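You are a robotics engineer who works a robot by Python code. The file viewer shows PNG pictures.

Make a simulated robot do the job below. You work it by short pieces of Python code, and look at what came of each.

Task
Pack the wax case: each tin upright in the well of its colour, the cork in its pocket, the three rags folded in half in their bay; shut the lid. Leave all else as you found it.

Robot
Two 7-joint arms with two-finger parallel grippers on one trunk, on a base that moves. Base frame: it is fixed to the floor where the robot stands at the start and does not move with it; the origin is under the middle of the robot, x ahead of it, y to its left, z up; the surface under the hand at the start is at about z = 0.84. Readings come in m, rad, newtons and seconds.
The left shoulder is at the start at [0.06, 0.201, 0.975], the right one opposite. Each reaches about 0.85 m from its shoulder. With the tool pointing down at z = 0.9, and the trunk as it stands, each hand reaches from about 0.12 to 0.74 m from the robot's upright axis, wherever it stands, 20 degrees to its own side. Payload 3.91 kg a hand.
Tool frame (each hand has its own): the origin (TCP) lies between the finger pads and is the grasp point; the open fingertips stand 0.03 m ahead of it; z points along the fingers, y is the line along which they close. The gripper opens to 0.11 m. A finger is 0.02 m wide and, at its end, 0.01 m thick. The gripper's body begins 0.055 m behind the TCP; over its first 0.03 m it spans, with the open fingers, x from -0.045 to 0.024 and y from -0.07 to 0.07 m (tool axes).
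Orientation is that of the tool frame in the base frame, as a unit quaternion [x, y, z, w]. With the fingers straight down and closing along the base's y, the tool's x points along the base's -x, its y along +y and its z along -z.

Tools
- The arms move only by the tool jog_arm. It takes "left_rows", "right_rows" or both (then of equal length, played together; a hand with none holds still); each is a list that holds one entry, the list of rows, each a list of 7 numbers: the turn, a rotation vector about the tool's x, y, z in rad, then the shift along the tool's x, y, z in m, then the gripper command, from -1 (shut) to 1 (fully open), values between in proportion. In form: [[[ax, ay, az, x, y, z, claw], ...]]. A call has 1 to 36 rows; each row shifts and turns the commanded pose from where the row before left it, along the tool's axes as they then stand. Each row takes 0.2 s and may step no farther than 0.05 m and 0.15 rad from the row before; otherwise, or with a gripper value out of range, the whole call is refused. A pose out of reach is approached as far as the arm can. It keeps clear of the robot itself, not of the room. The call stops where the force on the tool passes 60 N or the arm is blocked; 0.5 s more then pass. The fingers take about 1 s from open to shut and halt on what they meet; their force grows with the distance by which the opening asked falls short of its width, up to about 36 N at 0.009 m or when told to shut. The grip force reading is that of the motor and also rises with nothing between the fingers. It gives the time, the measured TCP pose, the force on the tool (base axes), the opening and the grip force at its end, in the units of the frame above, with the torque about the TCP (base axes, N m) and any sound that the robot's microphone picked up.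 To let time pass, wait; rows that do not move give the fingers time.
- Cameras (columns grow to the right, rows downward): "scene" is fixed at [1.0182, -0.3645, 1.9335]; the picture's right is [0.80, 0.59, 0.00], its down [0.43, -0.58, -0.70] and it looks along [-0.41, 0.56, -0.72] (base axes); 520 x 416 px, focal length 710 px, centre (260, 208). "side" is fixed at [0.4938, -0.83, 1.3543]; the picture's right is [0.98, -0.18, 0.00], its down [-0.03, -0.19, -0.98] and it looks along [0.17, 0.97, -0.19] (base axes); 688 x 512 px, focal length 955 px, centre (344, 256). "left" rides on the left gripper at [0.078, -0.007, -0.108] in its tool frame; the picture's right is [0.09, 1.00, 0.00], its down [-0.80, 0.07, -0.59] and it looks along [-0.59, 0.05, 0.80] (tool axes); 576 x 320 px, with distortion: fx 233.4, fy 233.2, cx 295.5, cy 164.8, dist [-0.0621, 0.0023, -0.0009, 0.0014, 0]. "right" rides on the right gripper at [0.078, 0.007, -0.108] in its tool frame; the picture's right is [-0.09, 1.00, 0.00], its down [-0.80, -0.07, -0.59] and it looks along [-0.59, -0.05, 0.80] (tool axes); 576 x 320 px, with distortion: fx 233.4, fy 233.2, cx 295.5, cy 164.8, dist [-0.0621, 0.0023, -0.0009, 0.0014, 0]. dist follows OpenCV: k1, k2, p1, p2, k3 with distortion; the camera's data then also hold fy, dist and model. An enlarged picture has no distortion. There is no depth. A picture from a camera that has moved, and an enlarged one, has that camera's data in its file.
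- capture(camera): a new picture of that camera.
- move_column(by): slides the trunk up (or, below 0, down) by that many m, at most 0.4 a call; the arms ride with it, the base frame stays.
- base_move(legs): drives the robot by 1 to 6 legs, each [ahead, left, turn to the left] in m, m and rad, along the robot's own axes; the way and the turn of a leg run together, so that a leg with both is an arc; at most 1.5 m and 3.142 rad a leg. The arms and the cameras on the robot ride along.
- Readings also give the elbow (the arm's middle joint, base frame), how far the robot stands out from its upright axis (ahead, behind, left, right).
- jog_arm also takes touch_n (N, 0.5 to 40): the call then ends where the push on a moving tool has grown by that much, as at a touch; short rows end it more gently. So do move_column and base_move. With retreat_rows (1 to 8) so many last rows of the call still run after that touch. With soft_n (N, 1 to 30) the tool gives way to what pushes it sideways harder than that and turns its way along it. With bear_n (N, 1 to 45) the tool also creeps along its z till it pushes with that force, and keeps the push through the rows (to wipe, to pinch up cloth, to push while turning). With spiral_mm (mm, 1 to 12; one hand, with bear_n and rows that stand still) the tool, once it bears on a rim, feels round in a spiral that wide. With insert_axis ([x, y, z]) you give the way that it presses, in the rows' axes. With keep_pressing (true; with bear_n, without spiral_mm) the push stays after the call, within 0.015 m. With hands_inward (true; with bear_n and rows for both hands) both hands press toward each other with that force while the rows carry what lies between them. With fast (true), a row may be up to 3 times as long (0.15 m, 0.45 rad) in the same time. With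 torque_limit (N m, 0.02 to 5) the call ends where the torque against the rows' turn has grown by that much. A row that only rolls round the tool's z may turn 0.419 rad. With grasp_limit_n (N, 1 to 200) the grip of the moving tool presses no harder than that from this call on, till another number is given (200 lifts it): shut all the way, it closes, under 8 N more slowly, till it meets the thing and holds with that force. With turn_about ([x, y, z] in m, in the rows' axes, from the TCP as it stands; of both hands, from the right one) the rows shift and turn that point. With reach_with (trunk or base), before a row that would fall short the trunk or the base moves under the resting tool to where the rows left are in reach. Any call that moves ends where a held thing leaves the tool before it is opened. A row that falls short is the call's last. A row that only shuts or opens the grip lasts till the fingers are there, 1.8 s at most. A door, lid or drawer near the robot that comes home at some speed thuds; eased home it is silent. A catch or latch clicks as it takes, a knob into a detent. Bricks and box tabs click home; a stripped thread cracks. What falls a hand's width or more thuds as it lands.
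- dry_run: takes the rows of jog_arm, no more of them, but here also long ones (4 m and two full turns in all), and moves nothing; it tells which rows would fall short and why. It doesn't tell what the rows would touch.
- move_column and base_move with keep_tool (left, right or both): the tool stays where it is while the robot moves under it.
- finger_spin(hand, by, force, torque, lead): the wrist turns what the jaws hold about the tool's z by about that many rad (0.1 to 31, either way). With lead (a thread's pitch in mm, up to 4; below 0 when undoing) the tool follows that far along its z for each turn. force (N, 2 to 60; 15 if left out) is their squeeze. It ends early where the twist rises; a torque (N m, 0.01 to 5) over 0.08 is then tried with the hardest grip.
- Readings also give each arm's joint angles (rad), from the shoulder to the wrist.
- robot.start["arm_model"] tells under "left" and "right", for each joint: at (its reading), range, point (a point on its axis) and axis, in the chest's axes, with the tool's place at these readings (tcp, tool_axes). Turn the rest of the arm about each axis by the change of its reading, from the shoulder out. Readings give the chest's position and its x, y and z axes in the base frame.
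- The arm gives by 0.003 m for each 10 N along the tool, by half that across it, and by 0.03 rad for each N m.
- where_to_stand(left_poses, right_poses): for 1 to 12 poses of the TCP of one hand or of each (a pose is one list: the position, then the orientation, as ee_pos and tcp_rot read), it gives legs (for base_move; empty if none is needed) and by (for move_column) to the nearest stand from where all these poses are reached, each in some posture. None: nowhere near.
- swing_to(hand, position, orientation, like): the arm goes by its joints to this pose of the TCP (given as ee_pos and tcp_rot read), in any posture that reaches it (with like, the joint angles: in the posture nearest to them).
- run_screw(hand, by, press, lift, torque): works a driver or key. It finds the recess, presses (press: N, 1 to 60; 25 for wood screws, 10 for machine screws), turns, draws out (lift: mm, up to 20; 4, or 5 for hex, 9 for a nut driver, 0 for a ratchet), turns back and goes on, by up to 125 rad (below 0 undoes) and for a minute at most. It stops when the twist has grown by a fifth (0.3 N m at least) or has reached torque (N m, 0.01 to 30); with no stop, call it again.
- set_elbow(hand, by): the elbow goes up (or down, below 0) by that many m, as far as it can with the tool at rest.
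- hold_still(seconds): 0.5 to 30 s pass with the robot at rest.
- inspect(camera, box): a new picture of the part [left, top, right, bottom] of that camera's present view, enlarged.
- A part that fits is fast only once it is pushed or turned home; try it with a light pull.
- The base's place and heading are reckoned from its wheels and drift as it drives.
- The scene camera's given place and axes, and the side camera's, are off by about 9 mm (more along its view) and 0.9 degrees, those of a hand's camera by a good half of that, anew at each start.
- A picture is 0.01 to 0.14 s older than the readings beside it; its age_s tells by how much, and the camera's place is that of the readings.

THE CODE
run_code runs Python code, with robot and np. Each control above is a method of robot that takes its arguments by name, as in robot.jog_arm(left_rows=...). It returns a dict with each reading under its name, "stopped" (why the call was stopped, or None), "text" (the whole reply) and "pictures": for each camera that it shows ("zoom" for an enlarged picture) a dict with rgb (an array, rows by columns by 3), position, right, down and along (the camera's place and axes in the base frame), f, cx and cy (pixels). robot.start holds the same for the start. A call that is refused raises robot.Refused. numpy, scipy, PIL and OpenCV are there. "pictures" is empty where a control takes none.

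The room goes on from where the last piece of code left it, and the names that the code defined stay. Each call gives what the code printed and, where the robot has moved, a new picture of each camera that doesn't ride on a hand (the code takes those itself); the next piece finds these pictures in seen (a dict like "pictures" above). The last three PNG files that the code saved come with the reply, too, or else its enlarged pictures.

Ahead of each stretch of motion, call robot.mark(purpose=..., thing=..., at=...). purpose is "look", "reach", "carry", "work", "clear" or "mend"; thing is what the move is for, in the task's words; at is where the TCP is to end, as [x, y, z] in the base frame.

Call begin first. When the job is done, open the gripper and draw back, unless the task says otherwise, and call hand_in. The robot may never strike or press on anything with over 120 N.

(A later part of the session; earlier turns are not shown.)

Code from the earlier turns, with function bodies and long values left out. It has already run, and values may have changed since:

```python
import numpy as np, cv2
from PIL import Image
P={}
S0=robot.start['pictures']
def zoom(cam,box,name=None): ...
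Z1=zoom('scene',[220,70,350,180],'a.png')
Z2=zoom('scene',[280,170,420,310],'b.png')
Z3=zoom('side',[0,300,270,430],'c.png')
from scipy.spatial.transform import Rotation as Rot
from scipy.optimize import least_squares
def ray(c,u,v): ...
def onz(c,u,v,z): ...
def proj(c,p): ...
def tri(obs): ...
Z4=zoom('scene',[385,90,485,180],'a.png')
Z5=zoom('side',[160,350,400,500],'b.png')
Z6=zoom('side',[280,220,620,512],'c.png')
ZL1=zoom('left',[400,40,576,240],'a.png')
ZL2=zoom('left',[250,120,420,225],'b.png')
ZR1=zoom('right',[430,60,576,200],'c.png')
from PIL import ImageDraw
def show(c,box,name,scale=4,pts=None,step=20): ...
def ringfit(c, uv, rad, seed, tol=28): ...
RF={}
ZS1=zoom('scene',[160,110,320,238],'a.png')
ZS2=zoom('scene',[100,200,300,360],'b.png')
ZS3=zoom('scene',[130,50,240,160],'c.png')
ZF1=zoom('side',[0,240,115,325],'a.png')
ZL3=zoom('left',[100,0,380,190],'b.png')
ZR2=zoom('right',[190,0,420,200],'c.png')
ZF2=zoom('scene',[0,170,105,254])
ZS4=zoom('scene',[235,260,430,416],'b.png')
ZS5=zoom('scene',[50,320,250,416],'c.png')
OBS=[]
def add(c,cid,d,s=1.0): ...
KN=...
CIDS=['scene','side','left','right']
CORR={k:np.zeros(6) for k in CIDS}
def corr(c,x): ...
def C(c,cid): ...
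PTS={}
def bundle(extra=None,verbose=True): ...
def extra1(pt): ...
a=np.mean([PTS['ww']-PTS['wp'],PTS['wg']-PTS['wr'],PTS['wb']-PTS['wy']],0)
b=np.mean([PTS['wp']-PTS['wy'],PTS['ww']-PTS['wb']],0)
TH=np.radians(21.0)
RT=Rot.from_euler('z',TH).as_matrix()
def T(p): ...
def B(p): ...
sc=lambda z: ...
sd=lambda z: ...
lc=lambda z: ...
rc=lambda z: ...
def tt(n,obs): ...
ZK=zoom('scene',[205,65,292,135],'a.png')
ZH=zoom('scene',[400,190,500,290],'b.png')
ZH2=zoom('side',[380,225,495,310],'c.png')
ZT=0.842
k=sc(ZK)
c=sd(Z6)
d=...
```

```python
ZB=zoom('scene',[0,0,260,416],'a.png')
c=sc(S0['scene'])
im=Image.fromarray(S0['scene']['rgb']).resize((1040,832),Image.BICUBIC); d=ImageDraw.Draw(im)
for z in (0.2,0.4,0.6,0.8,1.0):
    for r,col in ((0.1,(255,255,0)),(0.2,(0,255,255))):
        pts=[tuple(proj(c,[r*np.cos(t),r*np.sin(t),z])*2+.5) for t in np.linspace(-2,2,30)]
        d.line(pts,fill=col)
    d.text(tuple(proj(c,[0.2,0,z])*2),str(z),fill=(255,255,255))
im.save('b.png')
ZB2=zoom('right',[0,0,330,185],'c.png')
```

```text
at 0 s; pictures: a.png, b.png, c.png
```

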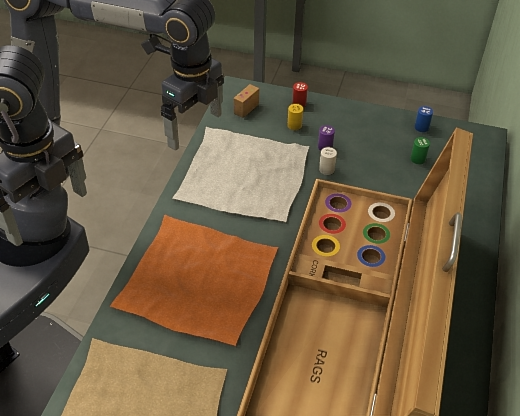

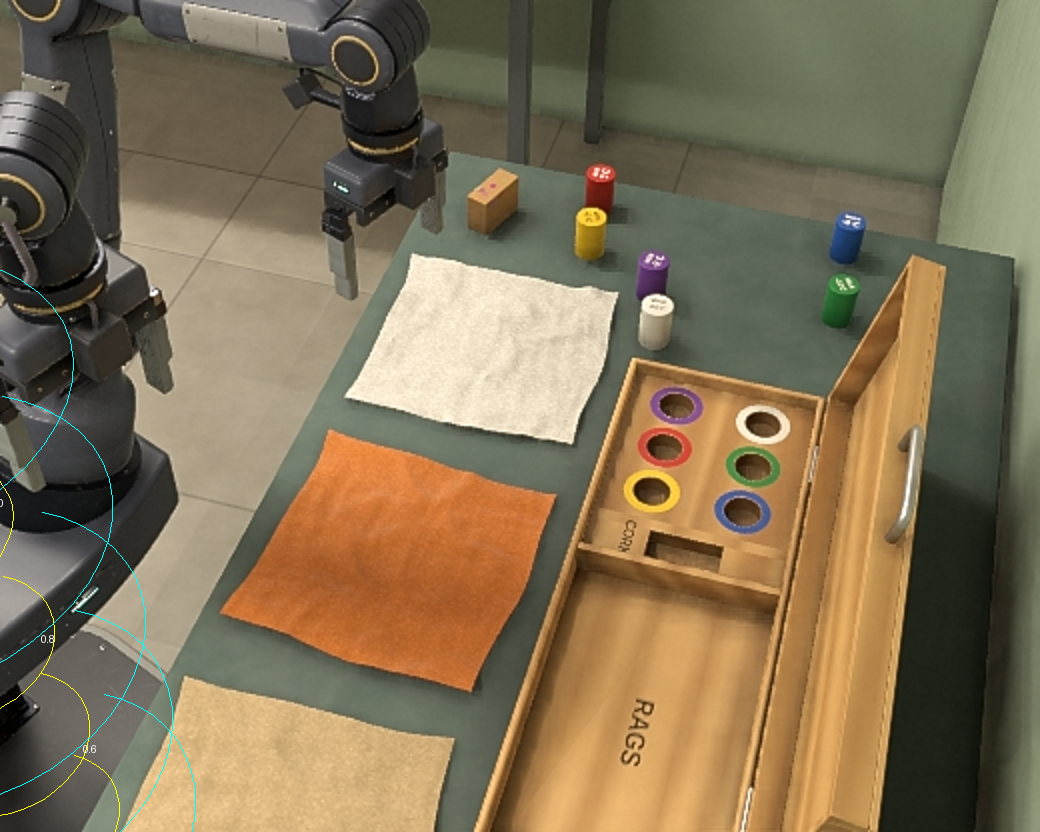

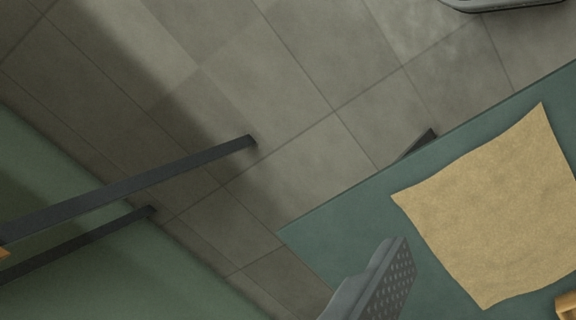

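```python
for uv in [(42.5,300),(30,292),(55,315),(0,352)]:
    o,d=ray(c,*uv); print(uv,o+d*(0.001-o[1])/d[1])
for uv in [(88,248),(85,230),(70,222)]:
    for z in (0.7,0.75,0.8): print(uv,onz(c,*uv,z))
print('base',[onz(c,*uv,z) for uv in [(45,315),(83,338)] for z in (0.2,0.3)])
print('base r',[onz(rc(ZB2),*uv,z) for uv in [(470,13),(560,3),(440,0)] for z in (0.1,0.3)])
print('leg',T(onz(rc(ZB2),433,131,0.0)))
def quat(R): return Rot.from_matrix(R).as_quat()
def Rdown(yaw,pitch=0.,roll=0.):
    # yaw: heading of the tool's -x in base; pitch>0: fingers point forward
    return Rot.from_euler('z',yaw).as_matrix()@Rot.from_euler('y',-pitch).as_matrix()@Rot.from_euler('x',roll).as_matrix()@np.diag([-1.,1,-1])
def pose(p,R): return [float(v) for v in list(p)+list(quat(R))]
L=[pose(B([0.852,0.672,0.905]),Rdown(TH)),pose(B([0.43,0.615,0.905]),Rdown(TH-0.3)),pose(B([0.8045,0.218,0.905]),Rdown(TH)),pose(B([0.759,0.152,0.905]),Rdown(TH-1.57))]
print(robot.where_to_stand(left_poses=L))
print(robot.where_to_stand(left_poses=L[:3]))
```

```text
(42.5, 300) [0.3011 0.001  0.9369]
(30, 292) [0.2674 0.001  0.932 ]
(55, 315) [0.3265 0.001  0.915 ]
(0, 352) [0.0308 0.001  0.5108]
(88, 248) [0.0995 0.249  0.7   ]
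(88, 248) [0.1368 0.224  0.75  ]
(88, 248) [0.174  0.1989 0.8   ]
(85, 230) [0.0539 0.2829 0.7   ]
(85, 230) [0.093  0.2564 0.75  ]
(85, 230) [0.1321 0.23   0.8   ]
(70, 222) [0.008  0.2788 0.7   ]
(70, 222) [0.049  0.2525 0.75  ]
(70, 222) [0.0899 0.2262 0.8   ]
base [array([-0.1825,  0.243 ,  0.2   ]), array([-0.1132,  0.2077,  0.3   ]), array([-0.0367,  0.256 ,  0.2   ]), array([0.0242, 0.2199, 0.3   ])]
base r [array([ 0.2363, -0.1256,  0.1   ]), array([ 0.2473, -0.1028,  0.3   ]), array([0.2385, 0.1281, 0.1   ]), array([0.2492, 0.1094, 0.3   ]), array([ 0.2007, -0.2034,  0.1   ]), array([ 0.2175, -0.1679,  0.3   ])]
leg [ 0.3928 -0.5072  0.    ]
{'stopped': None, 'text': 'legs: [[0.225, 0.3, 0.0]]\nby: -0.1', 'legs': [[0.225, 0.3, 0.0]], 'by': -0.1, 'pictures': {}}
{'stopped': None, 'text': 'legs: [[0.225, 0.3, 0.0]]\nby: -0.1', 'legs': [[0.225, 0.3, 0.0]], 'by': -0.1, 'pictures': {}}
at 0 s; pictures: scene, side
```

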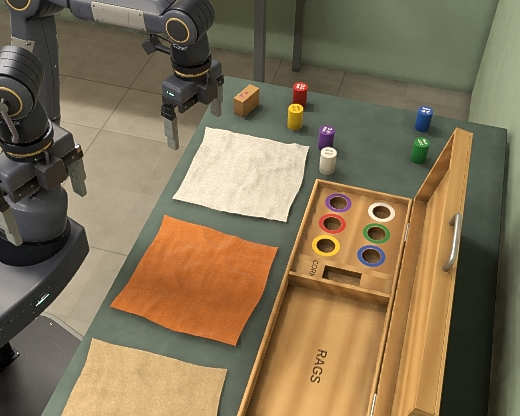

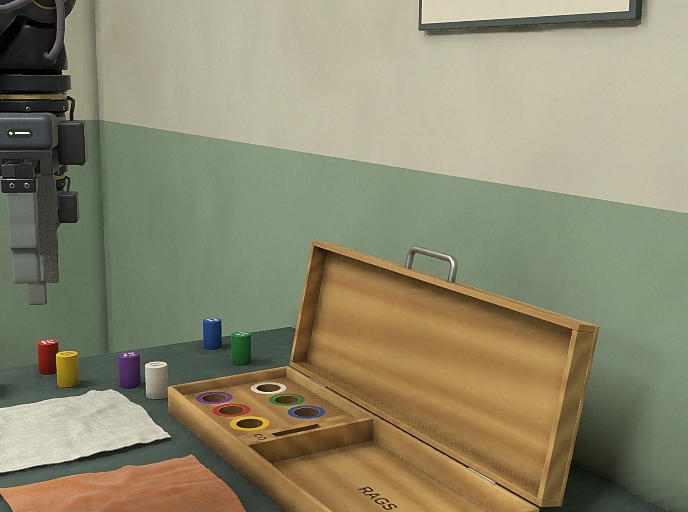

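```python
AM=robot.start['arm_model']
def fk(h,q,all=False):
    m=AM[h]; R=np.eye(3); t=np.zeros(3); pts=[];ax=[]
    for i in range(7):
        a=np.array(m['axis'][i]); a/=np.linalg.norm(a); p=np.array(m['point'][i])
        pts.append(R@p+t); ax.append(R@a)
        Ri=Rot.from_rotvec(a*(q[i]-m['at'][i])).as_matrix()
        t=R@(p-Ri@p)+t; R=R@Ri
    P_=R@np.array(m['tcp'])+t; Rr=R@np.array(m['tool_axes']).T
    return (P_,Rr,pts,ax) if all else (P_,Rr)
def ik(h,p,R,q0,w=0.0):
    rg=np.array(AM[h]['range']); q=np.array(q0,float)
    for it in range(120):
        pp,RR,pts,ax=fk(h,q,True)
        e=np.concatenate([p-pp,0.3*Rot.from_matrix(R@RR.T).as_rotvec()])
        if np.linalg.norm(e)<2e-4: break
        J=np.array([np.concatenate([np.cross(ax[i],pp-pts[i]),0.3*ax[i]]) for i in range(7)]).T
        free=np.ones(7,bool)
        for _ in range(3):
            Jf=J*free
            dq=Jf.T@np.linalg.solve(Jf@Jf.T+1e-4*np.eye(6),e)
            bad=((q<=rg[:,0]+.031)&(dq<0))|((q>=rg[:,1]-.031)&(dq>0))
            if not bad.any(): break
            free&=~bad
        s=np.abs(dq).max(); 
        if s>0.2: dq*=0.2/s
        q=np.clip(q+dq,rg[:,0]+.03,rg[:,1]-.03)
    return q,np.linalg.norm(e)
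def test(h,stand,head,cz,poses,q0=None):
    # stand (u,v) table axes, head relative to table axes
    Rb=Rot.from_euler('z',head).as_matrix(); q=AM[h]['at'] if q0 is None else q0
    for n,p,R in poses:
        pl=Rb.T@(np.array(p)-[stand[0],stand[1],cz])
        q,e=ik(h,pl,Rb.T@R,q); el=Rb@fk(h,q,True)[2][3]+[stand[0],stand[1],cz]
        print(f'  {n:8s} err {e:.4f}',np.round(q,2),'elbow',np.round(el,2))
    return q
tins=[('red',[.548,.673,.907],Rdown(0)),('wr',[.713,.28,.912],Rdown(0)),('blue',[.852,.672,.907],Rdown(0)),('green',[.858,.556,.907],Rdown(0)),('wb',[.8045,.218,.912],Rdown(0)),('wb up',[.8045,.218,.97],Rdown(0)),('cork',[.43,.615,.9],Rdown(1.24)),('pocket',[.759,.152,.9],Rdown(0))]
for st,hd,cz in [((0.16,0.35),0,0.975),((0.16,0.35),0,1.1),((0.16,0.35),-0.3,1.1),((0.23,0.3),0,1.14)]:
    print(st,hd,cz); test('left',st,hd,cz,tins)
```

```text
(0.16, 0.35) 0 0.975
  red      err 0.0000 [ 0.21  0.21  0.    1.91 -0.41  1.    0.02] elbow [0.29 0.68 1.28]
  wr       err 0.0000 [-0.47  1.06  0.19  0.93 -0.46  1.38  0.72] elbow [0.48 0.48 1.18]
  blue     err 0.0077 [ 0.11  1.28  0.14  0.06 -0.5   1.74 -0.17] elbow [0.54 0.62 1.05]
  green    err 0.0032 [-0.06  1.34  0.14  0.06 -0.5   1.75  0.01] elbow [0.55 0.56 1.06]
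  wb       err 0.0320 [-0.55  1.51  0.17  0.06 -0.47  1.69  0.53] elbow [0.51 0.39 1.06]
  wb up    err 0.0440 [-0.57  1.43  0.17  0.06 -0.47  1.75  0.53] elbow [0.5  0.4  1.08]
  cork     err 0.0000 [-0.17 -0.1  -0.23  2.34 -0.47  0.94  1.46] elbow [0.18 0.67 1.29]
  pocket   err 0.0282 [-0.65  1.56  0.21  0.06 -0.48  1.68  0.65] elbow [0.49 0.36 1.05]
(0.16, 0.35) 0 1.1
  red      err 0.0000 [ 0.25  0.48 -0.1   2.   -0.52  0.61  0.09] elbow [0.37 0.69 1.37]
  wr       err 0.0000 [-0.46  1.21  0.05  1.04 -0.4   1.09  0.7 ] elbow [0.5  0.46 1.26]
  blue     err 0.0001 [ 0.18  1.37  0.06  0.26 -0.4   1.47 -0.14] elbow [0.54 0.63 1.14]
  green    err 0.0002 [ 0.01  1.38  0.05  0.37 -0.41  1.41  0.07] elbow [0.55 0.58 1.16]
  wb       err 0.0198 [-0.49  1.69  0.07  0.06 -0.38  1.53  0.53] elbow [0.51 0.39 1.12]
  wb up    err 0.0231 [-0.52  1.6   0.08  0.06 -0.38  1.61  0.53] elbow [0.51 0.39 1.15]
  cork     err 0.0000 [-0.22  0.39 -0.55  2.45 -0.5   0.29  1.43] elbow [0.34 0.63 1.4 ]
  pocket   err 0.0178 [-0.6   1.74  0.13  0.06 -0.42  1.51  0.65] elbow [0.49 0.35 1.11]
(0.16, 0.35) -0.3 1.1
  red      err 0.0001 [ 0.5   0.3  -0.3   2.15 -0.35  0.49 -0.18] elbow [0.4  0.65 1.39]
  wr       err 0.0000 [-0.3   0.96 -0.15  1.38 -0.28  0.9   0.7 ] elbow [0.53 0.44 1.31]
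  blue     err 0.0000 [ 0.48  0.98 -0.1   0.83 -0.24  1.17 -0.15] elbow [0.57 0.63 1.23]
  green    err 0.0000 [ 0.28  1.   -0.11  0.91 -0.26  1.13  0.06] elbow [0.58 0.57 1.25]
  wb       err 0.0000 [-0.26  1.29 -0.11  0.69 -0.25  1.25  0.61] elbow [0.56 0.39 1.22]
  wb up    err 0.0001 [-0.28  1.22 -0.11  0.65 -0.24  1.36  0.61] elbow [0.55 0.39 1.24]
  cork     err 0.0000 [-0.    0.2  -0.85  2.59 -0.49  0.18  1.19] elbow [0.37 0.61 1.41]
  pocket   err 0.0001 [-0.35  1.35 -0.03  0.71 -0.32  1.23  0.77] elbow [0.55 0.36 1.21]
(0.23, 0.3) 0 1.14
  red      err 0.0000 [ 0.39  0.48 -0.24  2.14 -0.51  0.38 -0.13] elbow [0.43 0.66 1.4 ]
  wr       err 0.0000 [-0.53  1.07 -0.13  1.49 -0.29  0.76  0.68] elbow [0.55 0.42 1.34]
  blue     err 0.0000 [ 0.27  1.1  -0.07  0.87 -0.3   1.09 -0.16] elbow [0.58 0.63 1.26]
  green    err 0.0000 [ 0.07  1.11 -0.09  0.99 -0.31  1.03  0.06] elbow [0.59 0.57 1.27]
  wb       err 0.0000 [-0.49  1.36 -0.07  0.88 -0.27  1.09  0.62] elbow [0.58 0.38 1.26]
  wb up    err 0.0001 [-0.52  1.26 -0.07  0.87 -0.26  1.19  0.62] elbow [0.57 0.39 1.29]
  cork     err 0.0000 [ 0.1   0.48 -0.67  2.57 -0.45 -0.05  1.01] elbow [0.44 0.62 1.42]
  pocket   err 0.0000 [-0.61  1.41 -0.05  0.89 -0.27  1.06  0.76] elbow [0.56 0.34 1.26]
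at 0 s; pictures: none, as the robot has not moved
```

```python
d2r=np.radians
pt=d2r(20)
tins=[('blue',[.852,.672,.907],Rdown(d2r(10),pt)),('blue up',[.84,.66,.98],Rdown(d2r(10),pt)),('wb up',[.8045,.218,.98],Rdown(d2r(-15),pt)),('wb',[.8045,.218,.912],Rdown(d2r(-15),pt)),('green',[.858,.556,.907],Rdown(0,pt)),('red',[.548,.673,.907],Rdown(0,pt)),('yellow',[.558,.587,.907],Rdown(0,pt)),('wr',[.713,.28,.912],Rdown(0,pt)),('cork',[.43,.615,.9],Rdown(d2r(-19))),('pocket',[.759,.152,.9],Rdown(d2r(-90))),('pocket2',[.759,.152,.9],Rdown(d2r(0),pt)),('ragW',[.489,.48,.875],Rdown(d2r(-90)))]
for st,hd,cz in [((0.14,0.28),0,0.975),((0.15,0.25),0,0.975),((0.15,0.25),0,1.06)]:
    print(st,hd,cz); test('left',st,hd,cz,tins)
def Rrag(h,tilt=0.): return Rot.from_euler('y',-tilt).as_matrix()@Rdown(d2r(-90 if h=='left' else 90))
for h,s in (('left',1),('right',-1)):
    print(h)
    q=test(h,(0.15,0.25),0,0.975,[('W',[.489,.395+s*.085,.875],Rrag(h))])
    test(h,(0.15,-0.045),0,0.975,[('hi',[.80,-.044+s*.085,1.0],Rrag(h,.4)),('lo',[.69,-.044+s*.085,.885],Rrag(h,.4)),('far',[.82,-.044+s*.085,.885],Rrag(h,0)),('O',[.489,.088+s*.085,.875],Rrag(h)),('T',[.489,-.222+s*.085,.875],Rrag(h))],q)
r=robot.dry_run(left_rows=[[[0,0,0.5,0.1,0,0,1]]]); print(r)
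```

```text
(0.14, 0.28) 0 0.975
  blue     err 0.0000 [ 0.21  1.01  0.01  0.57 -0.34  1.14 -0.02] elbow [0.48 0.6  1.12]
  blue up  err 0.0000 [ 0.16  0.92  0.    0.52 -0.34  1.29 -0.01] elbow [0.47 0.59 1.15]
  wb up    err 0.0000 [-0.49  1.13  0.07  0.58 -0.46  1.28  0.29] elbow [0.47 0.4  1.16]
  wb       err 0.0002 [-0.45  1.15  0.05  0.75 -0.47  1.09  0.34] elbow [0.48 0.4  1.15]
  green    err 0.0000 [ 0.06  0.98  0.04  0.74 -0.4   1.07  0.02] elbow [0.48 0.56 1.15]
  red      err 0.0000 [ 0.48  0.12  0.02  1.97 -0.25  0.6  -0.35] elbow [0.23 0.61 1.28]
  yellow   err 0.0000 [ 0.27  0.12  0.08  2.07 -0.49  0.58  0.11] elbow [0.24 0.61 1.29]
  wr       err 0.0000 [-0.36  0.82  0.2   1.37 -0.78  0.95  0.89] elbow [0.43 0.48 1.22]
  cork     err 0.0000 [ 0.44 -0.05  0.09  2.2  -0.41  0.92 -0.43] elbow [0.18 0.59 1.3 ]
  pocket   err 0.0104 [-0.55  1.53  0.49  0.06 -0.79  1.73 -1.02] elbow [0.49 0.32 1.05]
  pocket2  err 0.0000 [-0.53  1.21  0.26  0.78 -0.79  1.18  0.87] elbow [0.47 0.37 1.14]
  ragW     err 0.0000 [ 0.45  0.3   0.66  2.16 -0.67  0.94 -0.92] elbow [0.29 0.63 1.26]
(0.15, 0.25) 0 0.975
  blue     err 0.0000 [ 0.26  0.99 -0.01  0.57 -0.3   1.14 -0.08] elbow [0.48 0.58 1.13]
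  blue up  err 0.0000 [ 0.2   0.9  -0.01  0.53 -0.31  1.28 -0.07] elbow [0.47 0.57 1.15]
  wb up    err 0.0000 [-0.45  1.02  0.05  0.77 -0.44  1.19  0.28] elbow [0.47 0.39 1.19]
  wb       err 0.0001 [-0.42  1.05  0.03  0.91 -0.46  1.01  0.33] elbow [0.48 0.39 1.17]
  green    err 0.0000 [ 0.11  0.94  0.03  0.78 -0.37  1.05 -0.03] elbow [0.48 0.55 1.15]
  red      err 0.0000 [ 0.58  0.12  0.03  1.93 -0.17  0.62 -0.5 ] elbow [0.24 0.59 1.28]
  yellow   err 0.0001 [ 0.38  0.1   0.09  2.06 -0.41  0.58 -0.06] elbow [0.24 0.58 1.29]
  wr       err 0.0000 [-0.3   0.76  0.22  1.46 -0.8   0.91  0.88] elbow [0.43 0.47 1.23]
  cork     err 0.0000 [ 0.52 -0.06  0.06  2.17 -0.39  0.91 -0.57] elbow [0.19 0.56 1.3 ]
  pocket   err 0.0001 [-0.45  1.39  0.52  0.37 -0.8   1.64 -0.93] elbow [0.51 0.34 1.08]
  pocket2  err 0.0001 [-0.48  1.11  0.24  0.96 -0.79  1.1   0.89] elbow [0.48 0.37 1.16]
  ragW     err 0.0000 [ 0.53  0.23  0.63  2.18 -0.63  0.91 -1.06] elbow [0.27 0.6  1.27]
(0.15, 0.25) 0 1.06
  blue     err 0.0001 [ 0.3   1.07 -0.02  0.69 -0.3   0.95 -0.07] elbow [0.49 0.59 1.18]
  blue up  err 0.0002 [ 0.25  0.93 -0.03  0.74 -0.3   1.04 -0.05] elbow [0.47 0.58 1.23]
  wb up    err 0.0000 [-0.43  1.07 -0.    0.93 -0.44  0.97  0.33] elbow [0.48 0.39 1.26]
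  wb       err 0.0001 [-0.4   1.15 -0.02  0.99 -0.46  0.82  0.36] elbow [0.49 0.38 1.23]
  green    err 0.0000 [ 0.16  1.03  0.02  0.87 -0.38  0.87 -0.02] elbow [0.5  0.55 1.21]
  red      err 0.0000 [ 0.74  0.31  0.13  2.   -0.28  0.36 -0.45] elbow [0.28 0.63 1.34]
  yellow   err 0.0000 [ 0.3   0.31 -0.1   2.14 -0.53  0.27  0.03] elbow [0.31 0.59 1.35]
  wr       err 0.0000 [-0.51  0.89 -0.19  1.53 -0.55  0.6   0.78] elbow [0.44 0.4  1.3 ]
  cork     err 0.0000 [ 0.39  0.17 -0.19  2.26 -0.49  0.58 -0.51] elbow [0.26 0.58 1.37]
  pocket   err 0.0000 [-0.41  1.43  0.33  0.53 -0.64  1.42 -0.91] elbow [0.52 0.34 1.15]
  pocket2  err 0.0000 [-0.57  1.21 -0.06  1.03 -0.57  0.86  0.86] elbow [0.47 0.33 1.23]
  ragW     err 0.0000 [ 0.3   0.44  0.26  2.25 -0.86  0.63 -0.89] elbow [0.35 0.6  1.33]
left
  W        err 0.0000 [ 0.04  0.19  0.07  2.18 -0.49  0.85 -1.19] elbow [0.27 0.57 1.29]
  hi       err 0.0000 [-0.26  0.79  0.15  1.03 -0.62  1.12 -1.06] elbow [0.44 0.18 1.22]
  lo       err 0.0000 [-0.32  0.64  0.03  1.7  -0.79  0.67 -0.7 ] elbow [0.4  0.19 1.25]
  far      err 0.0002 [-0.19  1.24  0.18  0.47 -0.51  1.54 -1.27] elbow [0.52 0.13 1.1 ]
  O        err 0.0000 [ 0.08  0.2   0.16  2.19 -0.51  0.85 -1.13] elbow [0.28 0.27 1.28]
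  T        err 0.0000 [-0.59  0.78  0.34  1.75 -0.55  1.01 -0.32] elbow [0.41 0.11 1.25]
right
  W        err 0.0000 [-0.83  0.69 -0.05  1.83 -0.27  0.9  -0.59] elbow [0.35 0.11 1.27]
  hi       err 0.0000 [-0.41  0.8  -0.14  1.03 -0.39  1.07 -1.16] elbow [ 0.43 -0.24  1.23]
  lo       err 0.0000 [-0.54  0.66 -0.26  1.7  -0.54  0.58 -0.87] elbow [ 0.39 -0.24  1.26]
  far      err 0.0000 [-0.25  1.25 -0.06  0.46 -0.29  1.52 -1.31] elbow [ 0.52 -0.21  1.1 ]
  O        err 0.0000 [-0.8   0.67 -0.04  1.86 -0.29  0.89 -0.59] elbow [ 0.35 -0.2   1.28]
  T        err 0.0000 [-0.2   0.17 -0.3   2.17 -0.41  0.82 -1.38] elbow [ 0.26 -0.35  1.29]
{'stopped': None, 'text': 'every row is in reach', 'every row is in reach': '', 'pictures': {}}
at 0 s; pictures: scene, side
```

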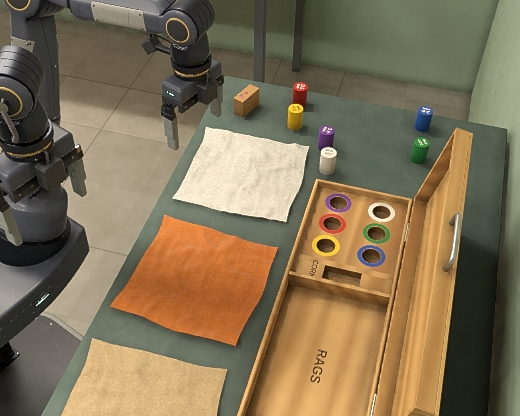

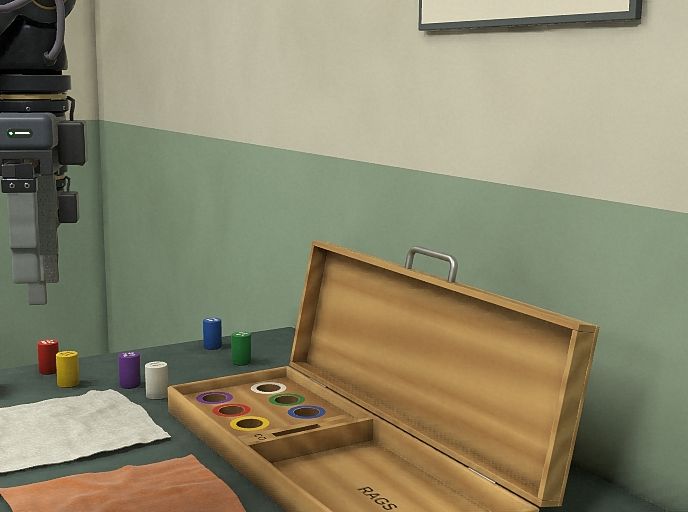

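```python
def leg_to(cur,tgt):
    dth=tgt[2]-cur[2]; d=Rot.from_euler('z',-cur[2]).apply([tgt[0]-cur[0],tgt[1]-cur[1],0])[:2]
    if abs(dth)<1e-4: return [float(d[0]),float(d[1]),0.]
    V=np.array([[np.sin(dth),-(1-np.cos(dth))],[1-np.cos(dth),np.sin(dth)]])/dth
    a=np.linalg.solve(V,d); return [float(a[0]),float(a[1]),float(dth)]
tg=B([0.15,0.25,0]); leg=leg_to(robot.start['robot x, y, heading'],[tg[0],tg[1],TH]); print(leg)
robot.mark(purpose='reach',thing='blue tin',at=[float(x) for x in B([.852,.672,.907])])
ST=robot.base_move(legs=[leg]); print(ST['text'])
```

```text
[0.10004998613661306, 0.27094468713875536, 0.3695191429188092]
t: 2.4
left_ee_pos: [0.2291, 0.7606, 1.1136]
left_tcp_rot: [-0.177, 0.984, -0.001, -0.002]
left_force: [0.1, 0.1, 0.0]
left_torque: [-0.01, 0.02, 0.0]
left_width: 0.11
left_gripper_force: 0.0
left_joint angles: [0.195, -0.099, 0.023, 1.515, -0.342, 1.66, -0.213]
left_elbow: [-0.033, 0.592, 1.293]
right_ee_pos: [0.3992, 0.4325, 1.2202]
right_tcp_rot: [-0.177, 0.984, -0.002, -0.001]
right_force: [-0.1, 0.2, 0.3]
right_torque: [-0.02, -0.01, 0.0]
right_width: 0.11
right_gripper_force: 0.1
right_joint angles: [-1.011, 0.532, -0.342, 0.866, -0.106, 1.995, 0.66]
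right_elbow: [0.249, 0.189, 1.298]
trunk travel left (down, up): [-0.419, 0.171]
robot x, y, heading: [0.0484, 0.2857, 0.357]
stands out: [0.43, 0.29, 0.45, 0.3]
chest position: [0.0501, 0.2923, 0.9743]
chest axes: [[0.9374, 0.3481, -0.0012], [-0.3481, 0.9374, -0.0012], [0.0007, 0.0015, 1.0]]
at 2 s; pictures: scene, side
```

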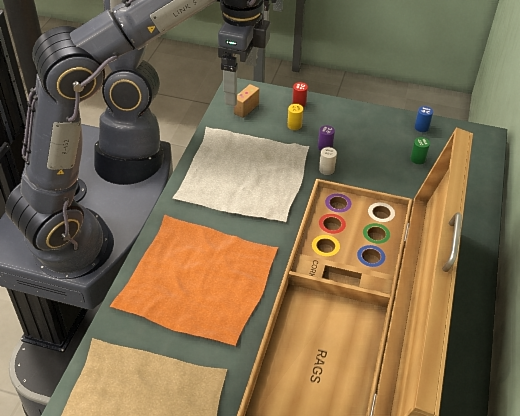

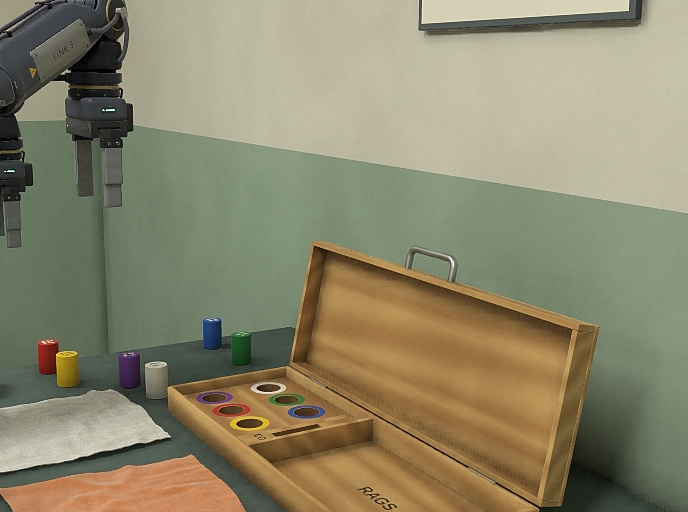

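```python
P1={}
for cn in ('left','right'):
    P1[cn]=robot.capture(camera=cn)['pictures'][cn]
def overlay(c,cid,name,scale=2,keys=None):
    cc=C(c,cid); im=Image.fromarray(c['rgb']); im=im.resize((im.width*scale,im.height*scale),Image.BICUBIC); d=ImageDraw.Draw(im)
    for k,p in PTS.items():
        if keys and k not in keys: continue
        if (p-cc['position'])@cc['along']<0.02: continue
        q=(proj(cc,p)+.5)*scale
        if 0<q[0]<im.width and 0<q[1]<im.height:
            d.line([q[0]-4,q[1],q[0]+4,q[1]],fill=(0,255,255)); d.line([q[0],q[1]-4,q[0],q[1]+4],fill=(0,255,255))
    im.save(name)
overlay(P1['left'],'left','a.png'); overlay(P1['right'],'right','b.png')
```

```text
at 2 s; pictures: a.png, b.png
```

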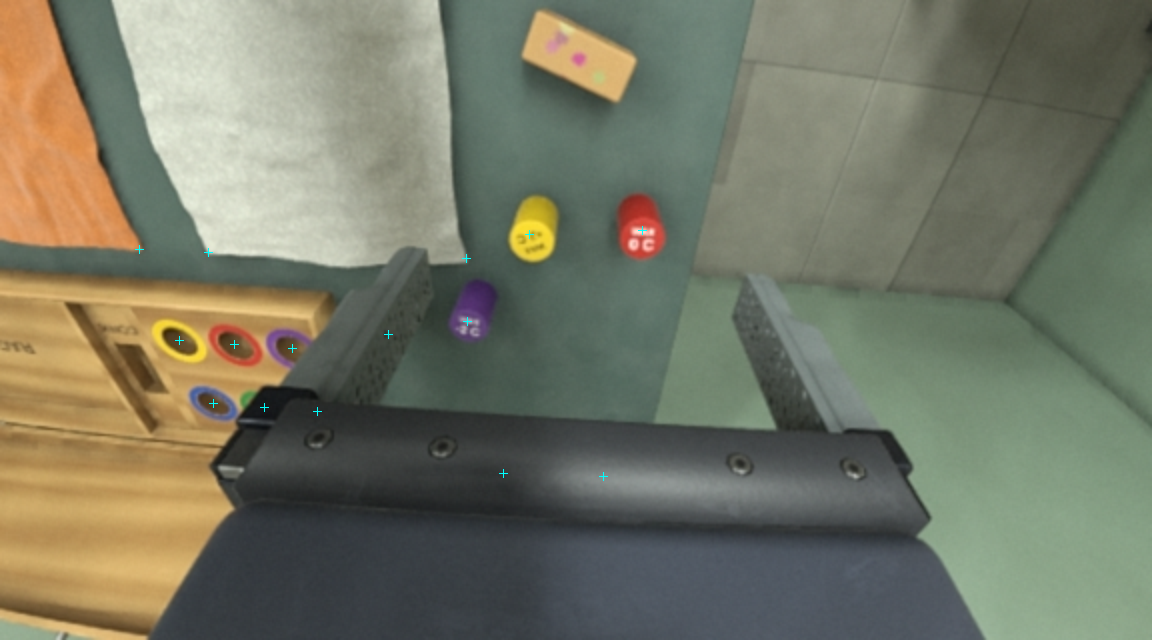

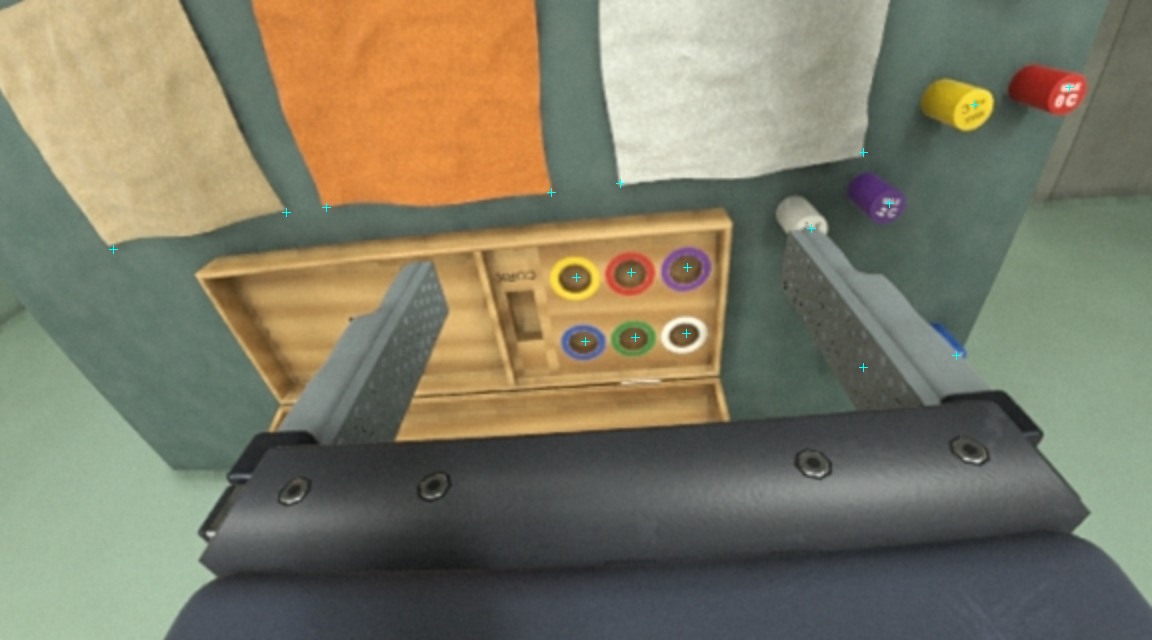

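```python
def toolpose(st,h): return np.array(st[h+'_ee_pos']),Rot.from_quat(st[h+'_tcp_rot']).as_matrix()
ZA=zoom('left',[165,110,255,175]); ZBb=zoom('left',[340,120,430,185])
p,R=toolpose(ST,'left')
print(R.T@(P1['left']['position']-p))
for z,s,nm in ((ZA,-1,'a.png'),(ZBb,1,'b.png')):
    pts=[p+R@np.array([x,s*y,zz]) for x in (-.01,.01) for y in (.055,.065) for zz in (.03,)]+[p+R@np.array([x,s*.055,0]) for x in (-.01,.01)]
    im=Image.fromarray(z['rgb']).resize((1152,640),Image.BICUBIC); d=ImageDraw.Draw(im)
    for cc,col in ((z,(255,0,0)),(lc(z),(0,255,255))):
        for q in pts:
            q=(proj(cc,q)+.5)*2; d.line([q[0]-4,q[1],q[0]+4,q[1]],fill=col); d.line([q[0],q[1]-4,q[0],q[1]+4],fill=col)
    im.save(nm)
```

```text
[ 0.0777 -0.0068 -0.1081]
at 2 s; pictures: a.png, b.png
```

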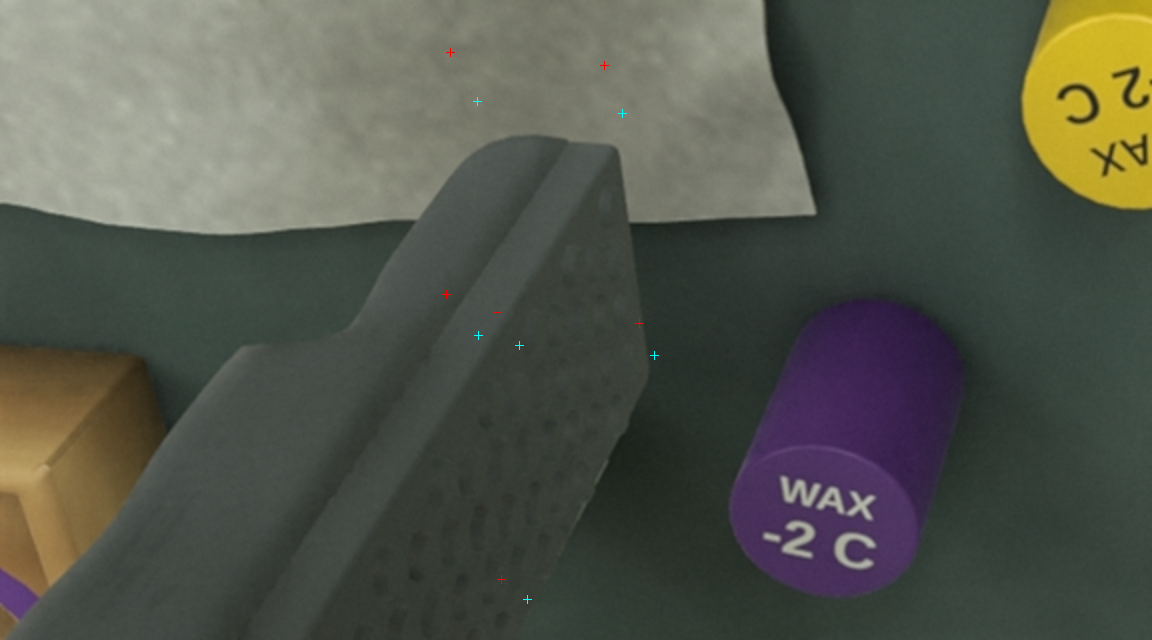

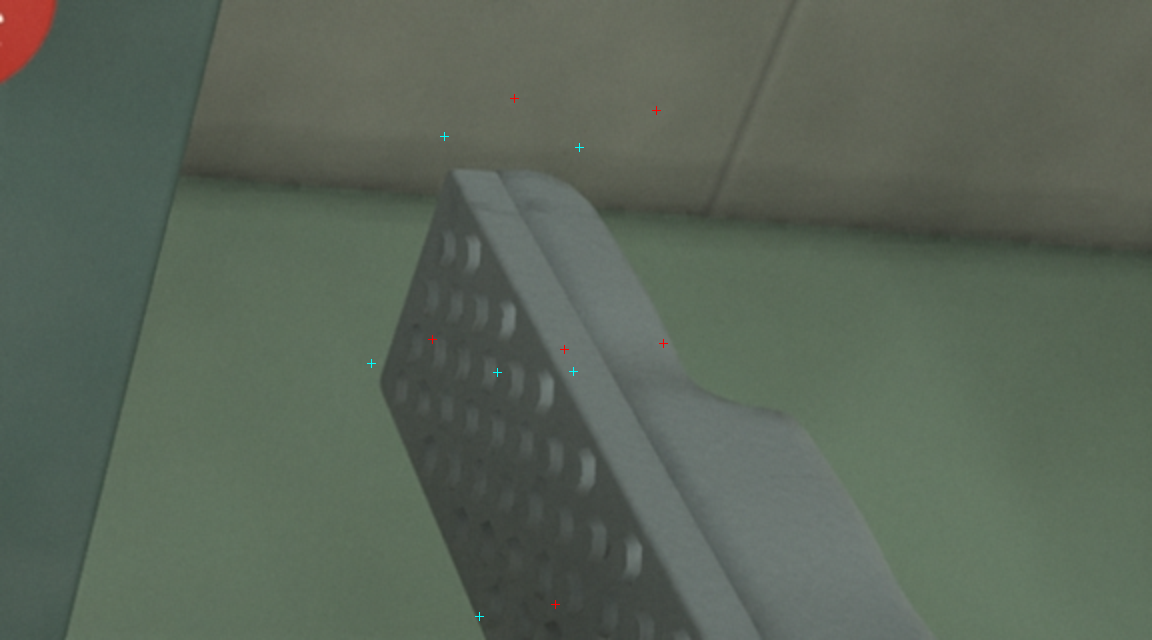

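```python
from scipy.ndimage import map_coordinates, gaussian_filter
EP={}   # id(cam dict)->epoch
DR={0:np.zeros(3),1:np.zeros(3)}; CUR=1
PIV=np.array([0.6,0.45,0])
def drift(c,dd):
    Rz=Rot.from_euler('z',dd[2]).as_matrix(); d=dict(c)
    d['position']=Rz@(c['position']-PIV)+PIV+[dd[0],dd[1],0]
    for k in ('right','down','along'): d[k]=Rz@c[k]
    return d
def C(c,cid):
    d=corr(c,CORR[cid])
    return drift(d,DR[c.get('ep',0)]) if cid in('left','right') else d
def w2o(p,R=None):   # true world -> odometry frame
    dd=DR[CUR]; Rz=Rot.from_euler('z',dd[2]).as_matrix()
    q=Rz.T@(np.asarray(p)-PIV-[dd[0],dd[1],0])+PIV
    return q if R is None else (q,Rz.T@R)
def o2w(p,R=None):
    dd=DR[CUR]; Rz=Rot.from_euler('z',dd[2]).as_matrix()
    q=Rz@(np.asarray(p)-PIV)+PIV+[dd[0],dd[1],0]
    return q if R is None else (q,Rz@R)
def zoom(cam,box,name=None):
    z=robot.inspect(camera=cam,box=[int(b) for b in box])['pictures']['zoom']; z['ep']=CUR
    if name: Image.fromarray(z['rgb']).save(name)
    return z
def cap(cam):
    z=robot.capture(camera=cam)['pictures'][cam]; z['ep']=CUR; return z
for z in (P1['left'],P1['right'],ZA,ZBb): z['ep']=1
def circfit(c,cid,ctr,rad,search=0.004,fixr=False,arc=None,n=72):
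    cc=C(c,cid); lab=cv2.cvtColor(c['rgb'],cv2.COLOR_RGB2LAB).astype(float)
    lab=np.stack([gaussian_filter(lab[...,i],0.8) for i in range(3)],-1)
    ctr=np.array(ctr,float); H,W=lab.shape[:2]
    for it,sr in enumerate((search,0.0015)):
        E=[]
        for t in (np.linspace(0,2*np.pi,n,endpoint=False) if arc is None else np.linspace(*arc,n)):
            dv=np.array([np.cos(t),np.sin(t),0]); rs=rad+np.linspace(-sr,sr,61)
            pp=ctr+rs[:,None]*dv; uv=proj(cc,pp)
            if uv.min()<1 or uv[:,0].max()>W-2 or uv[:,1].max()>H-2: continue
            v=np.stack([map_coordinates(lab[...,i],[uv[:,1],uv[:,0]],order=3,prefilter=False) for i in range(3)],-1)
            g=np.linalg.norm(np.gradient(v,axis=0),axis=1); j=g.argmax()
            if 0<j<60: E.append(pp[j,:2])
        E=np.array(E)
        if len(E)<12: return None
        f=lambda x:np.append(np.hypot(*(E-x[:2]).T)-x[2],(x[2]-rad)*(50 if fixr else 0.5))
        x=np.array([*ctr[:2],rad])
        for fs in (0.001,0.0003): x=least_squares(f,x,loss='cauchy',f_scale=fs,x_scale=0.001).x
        ctr[:2]=x[:2]; rad=x[2]
    inl=(np.abs(f(x)[:-1])<0.0005).sum()
    return ctr,rad,inl,proj(cc,ctr)
def zoomat(cam,p,half=0.05,base=None):
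    base=base or cap(cam); cc=C(base,cam); q=proj(cc,p); s=cc['f']*half/((p-cc['position'])@cc['along'])
    H,W=base['rgb'].shape[:2]; s=max(s,H/12)
    return zoom(cam,[max(0,q[0]-s),max(0,q[1]-s),min(W,q[0]+s),min(H,q[1]+s)])
TOOLPTS=[]
def addtool(c,cid,st,pt,uv,s):
    p,R=toolpose(st,cid); TOOLPTS.append((c,cid,p+R@np.array(pt),np.array(uv),s))
addtool(ZA,'left',ST,[.0095,-.055,.0295],(309,72.5),5); addtool(ZA,'left',ST,[-.0095,-.055,.0295],(324,186.5),5)
addtool(ZBb,'left',ST,[.0095,.055,.0295],(225.5,84),5); addtool(ZBb,'left',ST,[-.0095,.055,.0295],(189.5,191.5),5)
def bundle(extra=None,verbose=True,showp=None):
    names=sorted({o[2] for o in OBS if o[2] not in KN}); eps=[e for e in DR if e>0]
    x0=np.concatenate([CORR[k] for k in CIDS]+[PTS[n] for n in names]+[DR[e] for e in eps]); n0=24+3*len(names)
    sig={'scene':[.009]*3+[.005,.005,.009],'side':[.009]*3+[.005,.005,.009],'left':[.005]*3+[.003,.003,.004],'right':[.005]*3+[.003,.003,.004]}
    def res(x,split=False):
        cr={k:x[6*i:6*i+6] for i,k in enumerate(CIDS)}
        pt={n:x[24+3*i:27+3*i] for i,n in enumerate(names)}; pt.update(KN)
        dr={e:x[n0+3*i:n0+3*i+3] for i,e in enumerate(eps)}
        cache={}; r=[]
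        for c,cid,n,u,v,s in OBS:
            if id(c) not in cache:
                d=corr(c,cr[cid])
                if cid in('left','right') and c.get('ep',0): d=drift(d,dr[c['ep']])
                cache[id(c)]=d
            r+=list((proj(cache[id(c)],pt[n])-[u,v])/s)
        if split: return np.array(r).reshape(-1,2)
        for c,cid,p,uv,s in TOOLPTS: r+=list((proj(corr(c,cr[cid]),p)-uv)/s)
        for k in CIDS: r+=list(cr[k]/sig[k])
        for e in eps: r+=list(dr[e]/[.02,.02,.03])
        if extra: r+=list(extra(pt))
        return np.array(r)
    sol=least_squares(res,x0,loss='soft_l1',f_scale=2.0,x_scale=0.01,max_nfev=15)
    x=sol.x
    for i,k in enumerate(CIDS): CORR[k]=x[6*i:6*i+6]
    for i,n in enumerate(names): PTS[n]=x[24+3*i:27+3*i]
    for i,e in enumerate(eps): DR[e]=x[n0+3*i:n0+3*i+3]
    rr=res(x,True)
    print('rms',np.sqrt((rr**2).mean()))
    for o,e in zip(OBS,rr):
        if np.hypot(*e)>2.5: print('  big',o[1],o[2],e)
    for k in CIDS: print(k,CORR[k])
    print(DR); print('tool',[np.round(proj(corr(c,CORR[cid]),p)-uv,1) for c,cid,p,uv,s in TOOLPTS])
    for n in names:
        if n[0] in 'wt': print(n,T(PTS[n]))
def measure(cam,keys,dbg=None,addobs=True,sig=0.0004):
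    base=cap(cam); tiles=[]
    for k in keys:
        z=zoomat(cam,PTS[k],0.04,base); rad=0.0277 if k[0]=='w' else 0.0168
        r=circfit(z,cam,PTS[k],rad,0.005)
        if r is None: print(k,'no fit'); continue
        cc=C(z,cam); print(cam,k,T(r[0]),'d',np.round(T(r[0]-PTS[k])[:2]*1000,1),'r',round(r[1],4),'inl',r[2])
        if addobs and r[2]>=30: OBS.append((z,cam,k,r[3][0],r[3][1],sig*cc['f']/((r[0]-cc['position'])@cc['along'])))
        im=z['rgb'].copy()
        for t in np.linspace(0,6.28,24):
            q=proj(cc,r[0]+r[1]*np.array([np.cos(t),np.sin(t),0])); cv2.circle(im,(int(round(q[0])),int(round(q[1]))),1,(0,255,255),-1)
        tiles.append(cv2.resize(im,(576,320)) if cam in('left','right') else im)
    if dbg and tiles:
        while len(tiles)%2: tiles.append(tiles[0]*0)
        Image.fromarray(np.vstack([np.hstack(tiles[i:i+2]) for i in range(0,len(tiles),2)])).save(dbg)
measure('left',['wy','wr','wb','tp','ty','tr'],'a.png')
measure('right',['wy','wr','wp','wb','wg','ww','ty','tr'],'b.png')
```

```text
left wy [0.7154 0.2189 0.8674] d [2.1 0.6] r 0.0277 inl 72
left wr [0.7159 0.2804 0.8675] d [2.7 0.5] r 0.0276 inl 72
left wb [0.8063 0.2185 0.8675] d [1.7 0.2] r 0.0275 inl 69
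left tp [0.647  0.5326 0.8956] d [ 2.3 -0.1] r 0.0151 inl 25
left ty [0.5589 0.5874 0.8958] d [1.2 0.4] r 0.0147 inl 19
left tr [0.5458 0.6714 0.8957] d [-2.2 -1.4] r 0.0171 inl 21
right wy [0.7159 0.2174 0.8674] d [ 2.7 -0.9] r 0.0278 inl 72
right wr [0.7164 0.2792 0.8675] d [ 3.2 -0.7] r 0.0278 inl 72
right wp [0.7168 0.341  0.8675] d [ 3.6 -0.8] r 0.0277 inl 72
right wb [0.8072 0.2166 0.8675] d [ 2.6 -1.7] r 0.0277 inl 72
right wg [0.8076 0.2783 0.8675] d [ 3.2 -1.6] r 0.0277 inl 72
right ww [0.8082 0.3401 0.8675] d [ 3.7 -1.5] r 0.0278 inl 72
right ty [0.5635 0.5886 0.8958] d [5.9 1.6] r 0.0172 inl 69
right tr [0.5514 0.6732 0.8957] d [3.3 0.3] r 0.0151 inl 21
at 2 s; pictures: a.png, b.png
```

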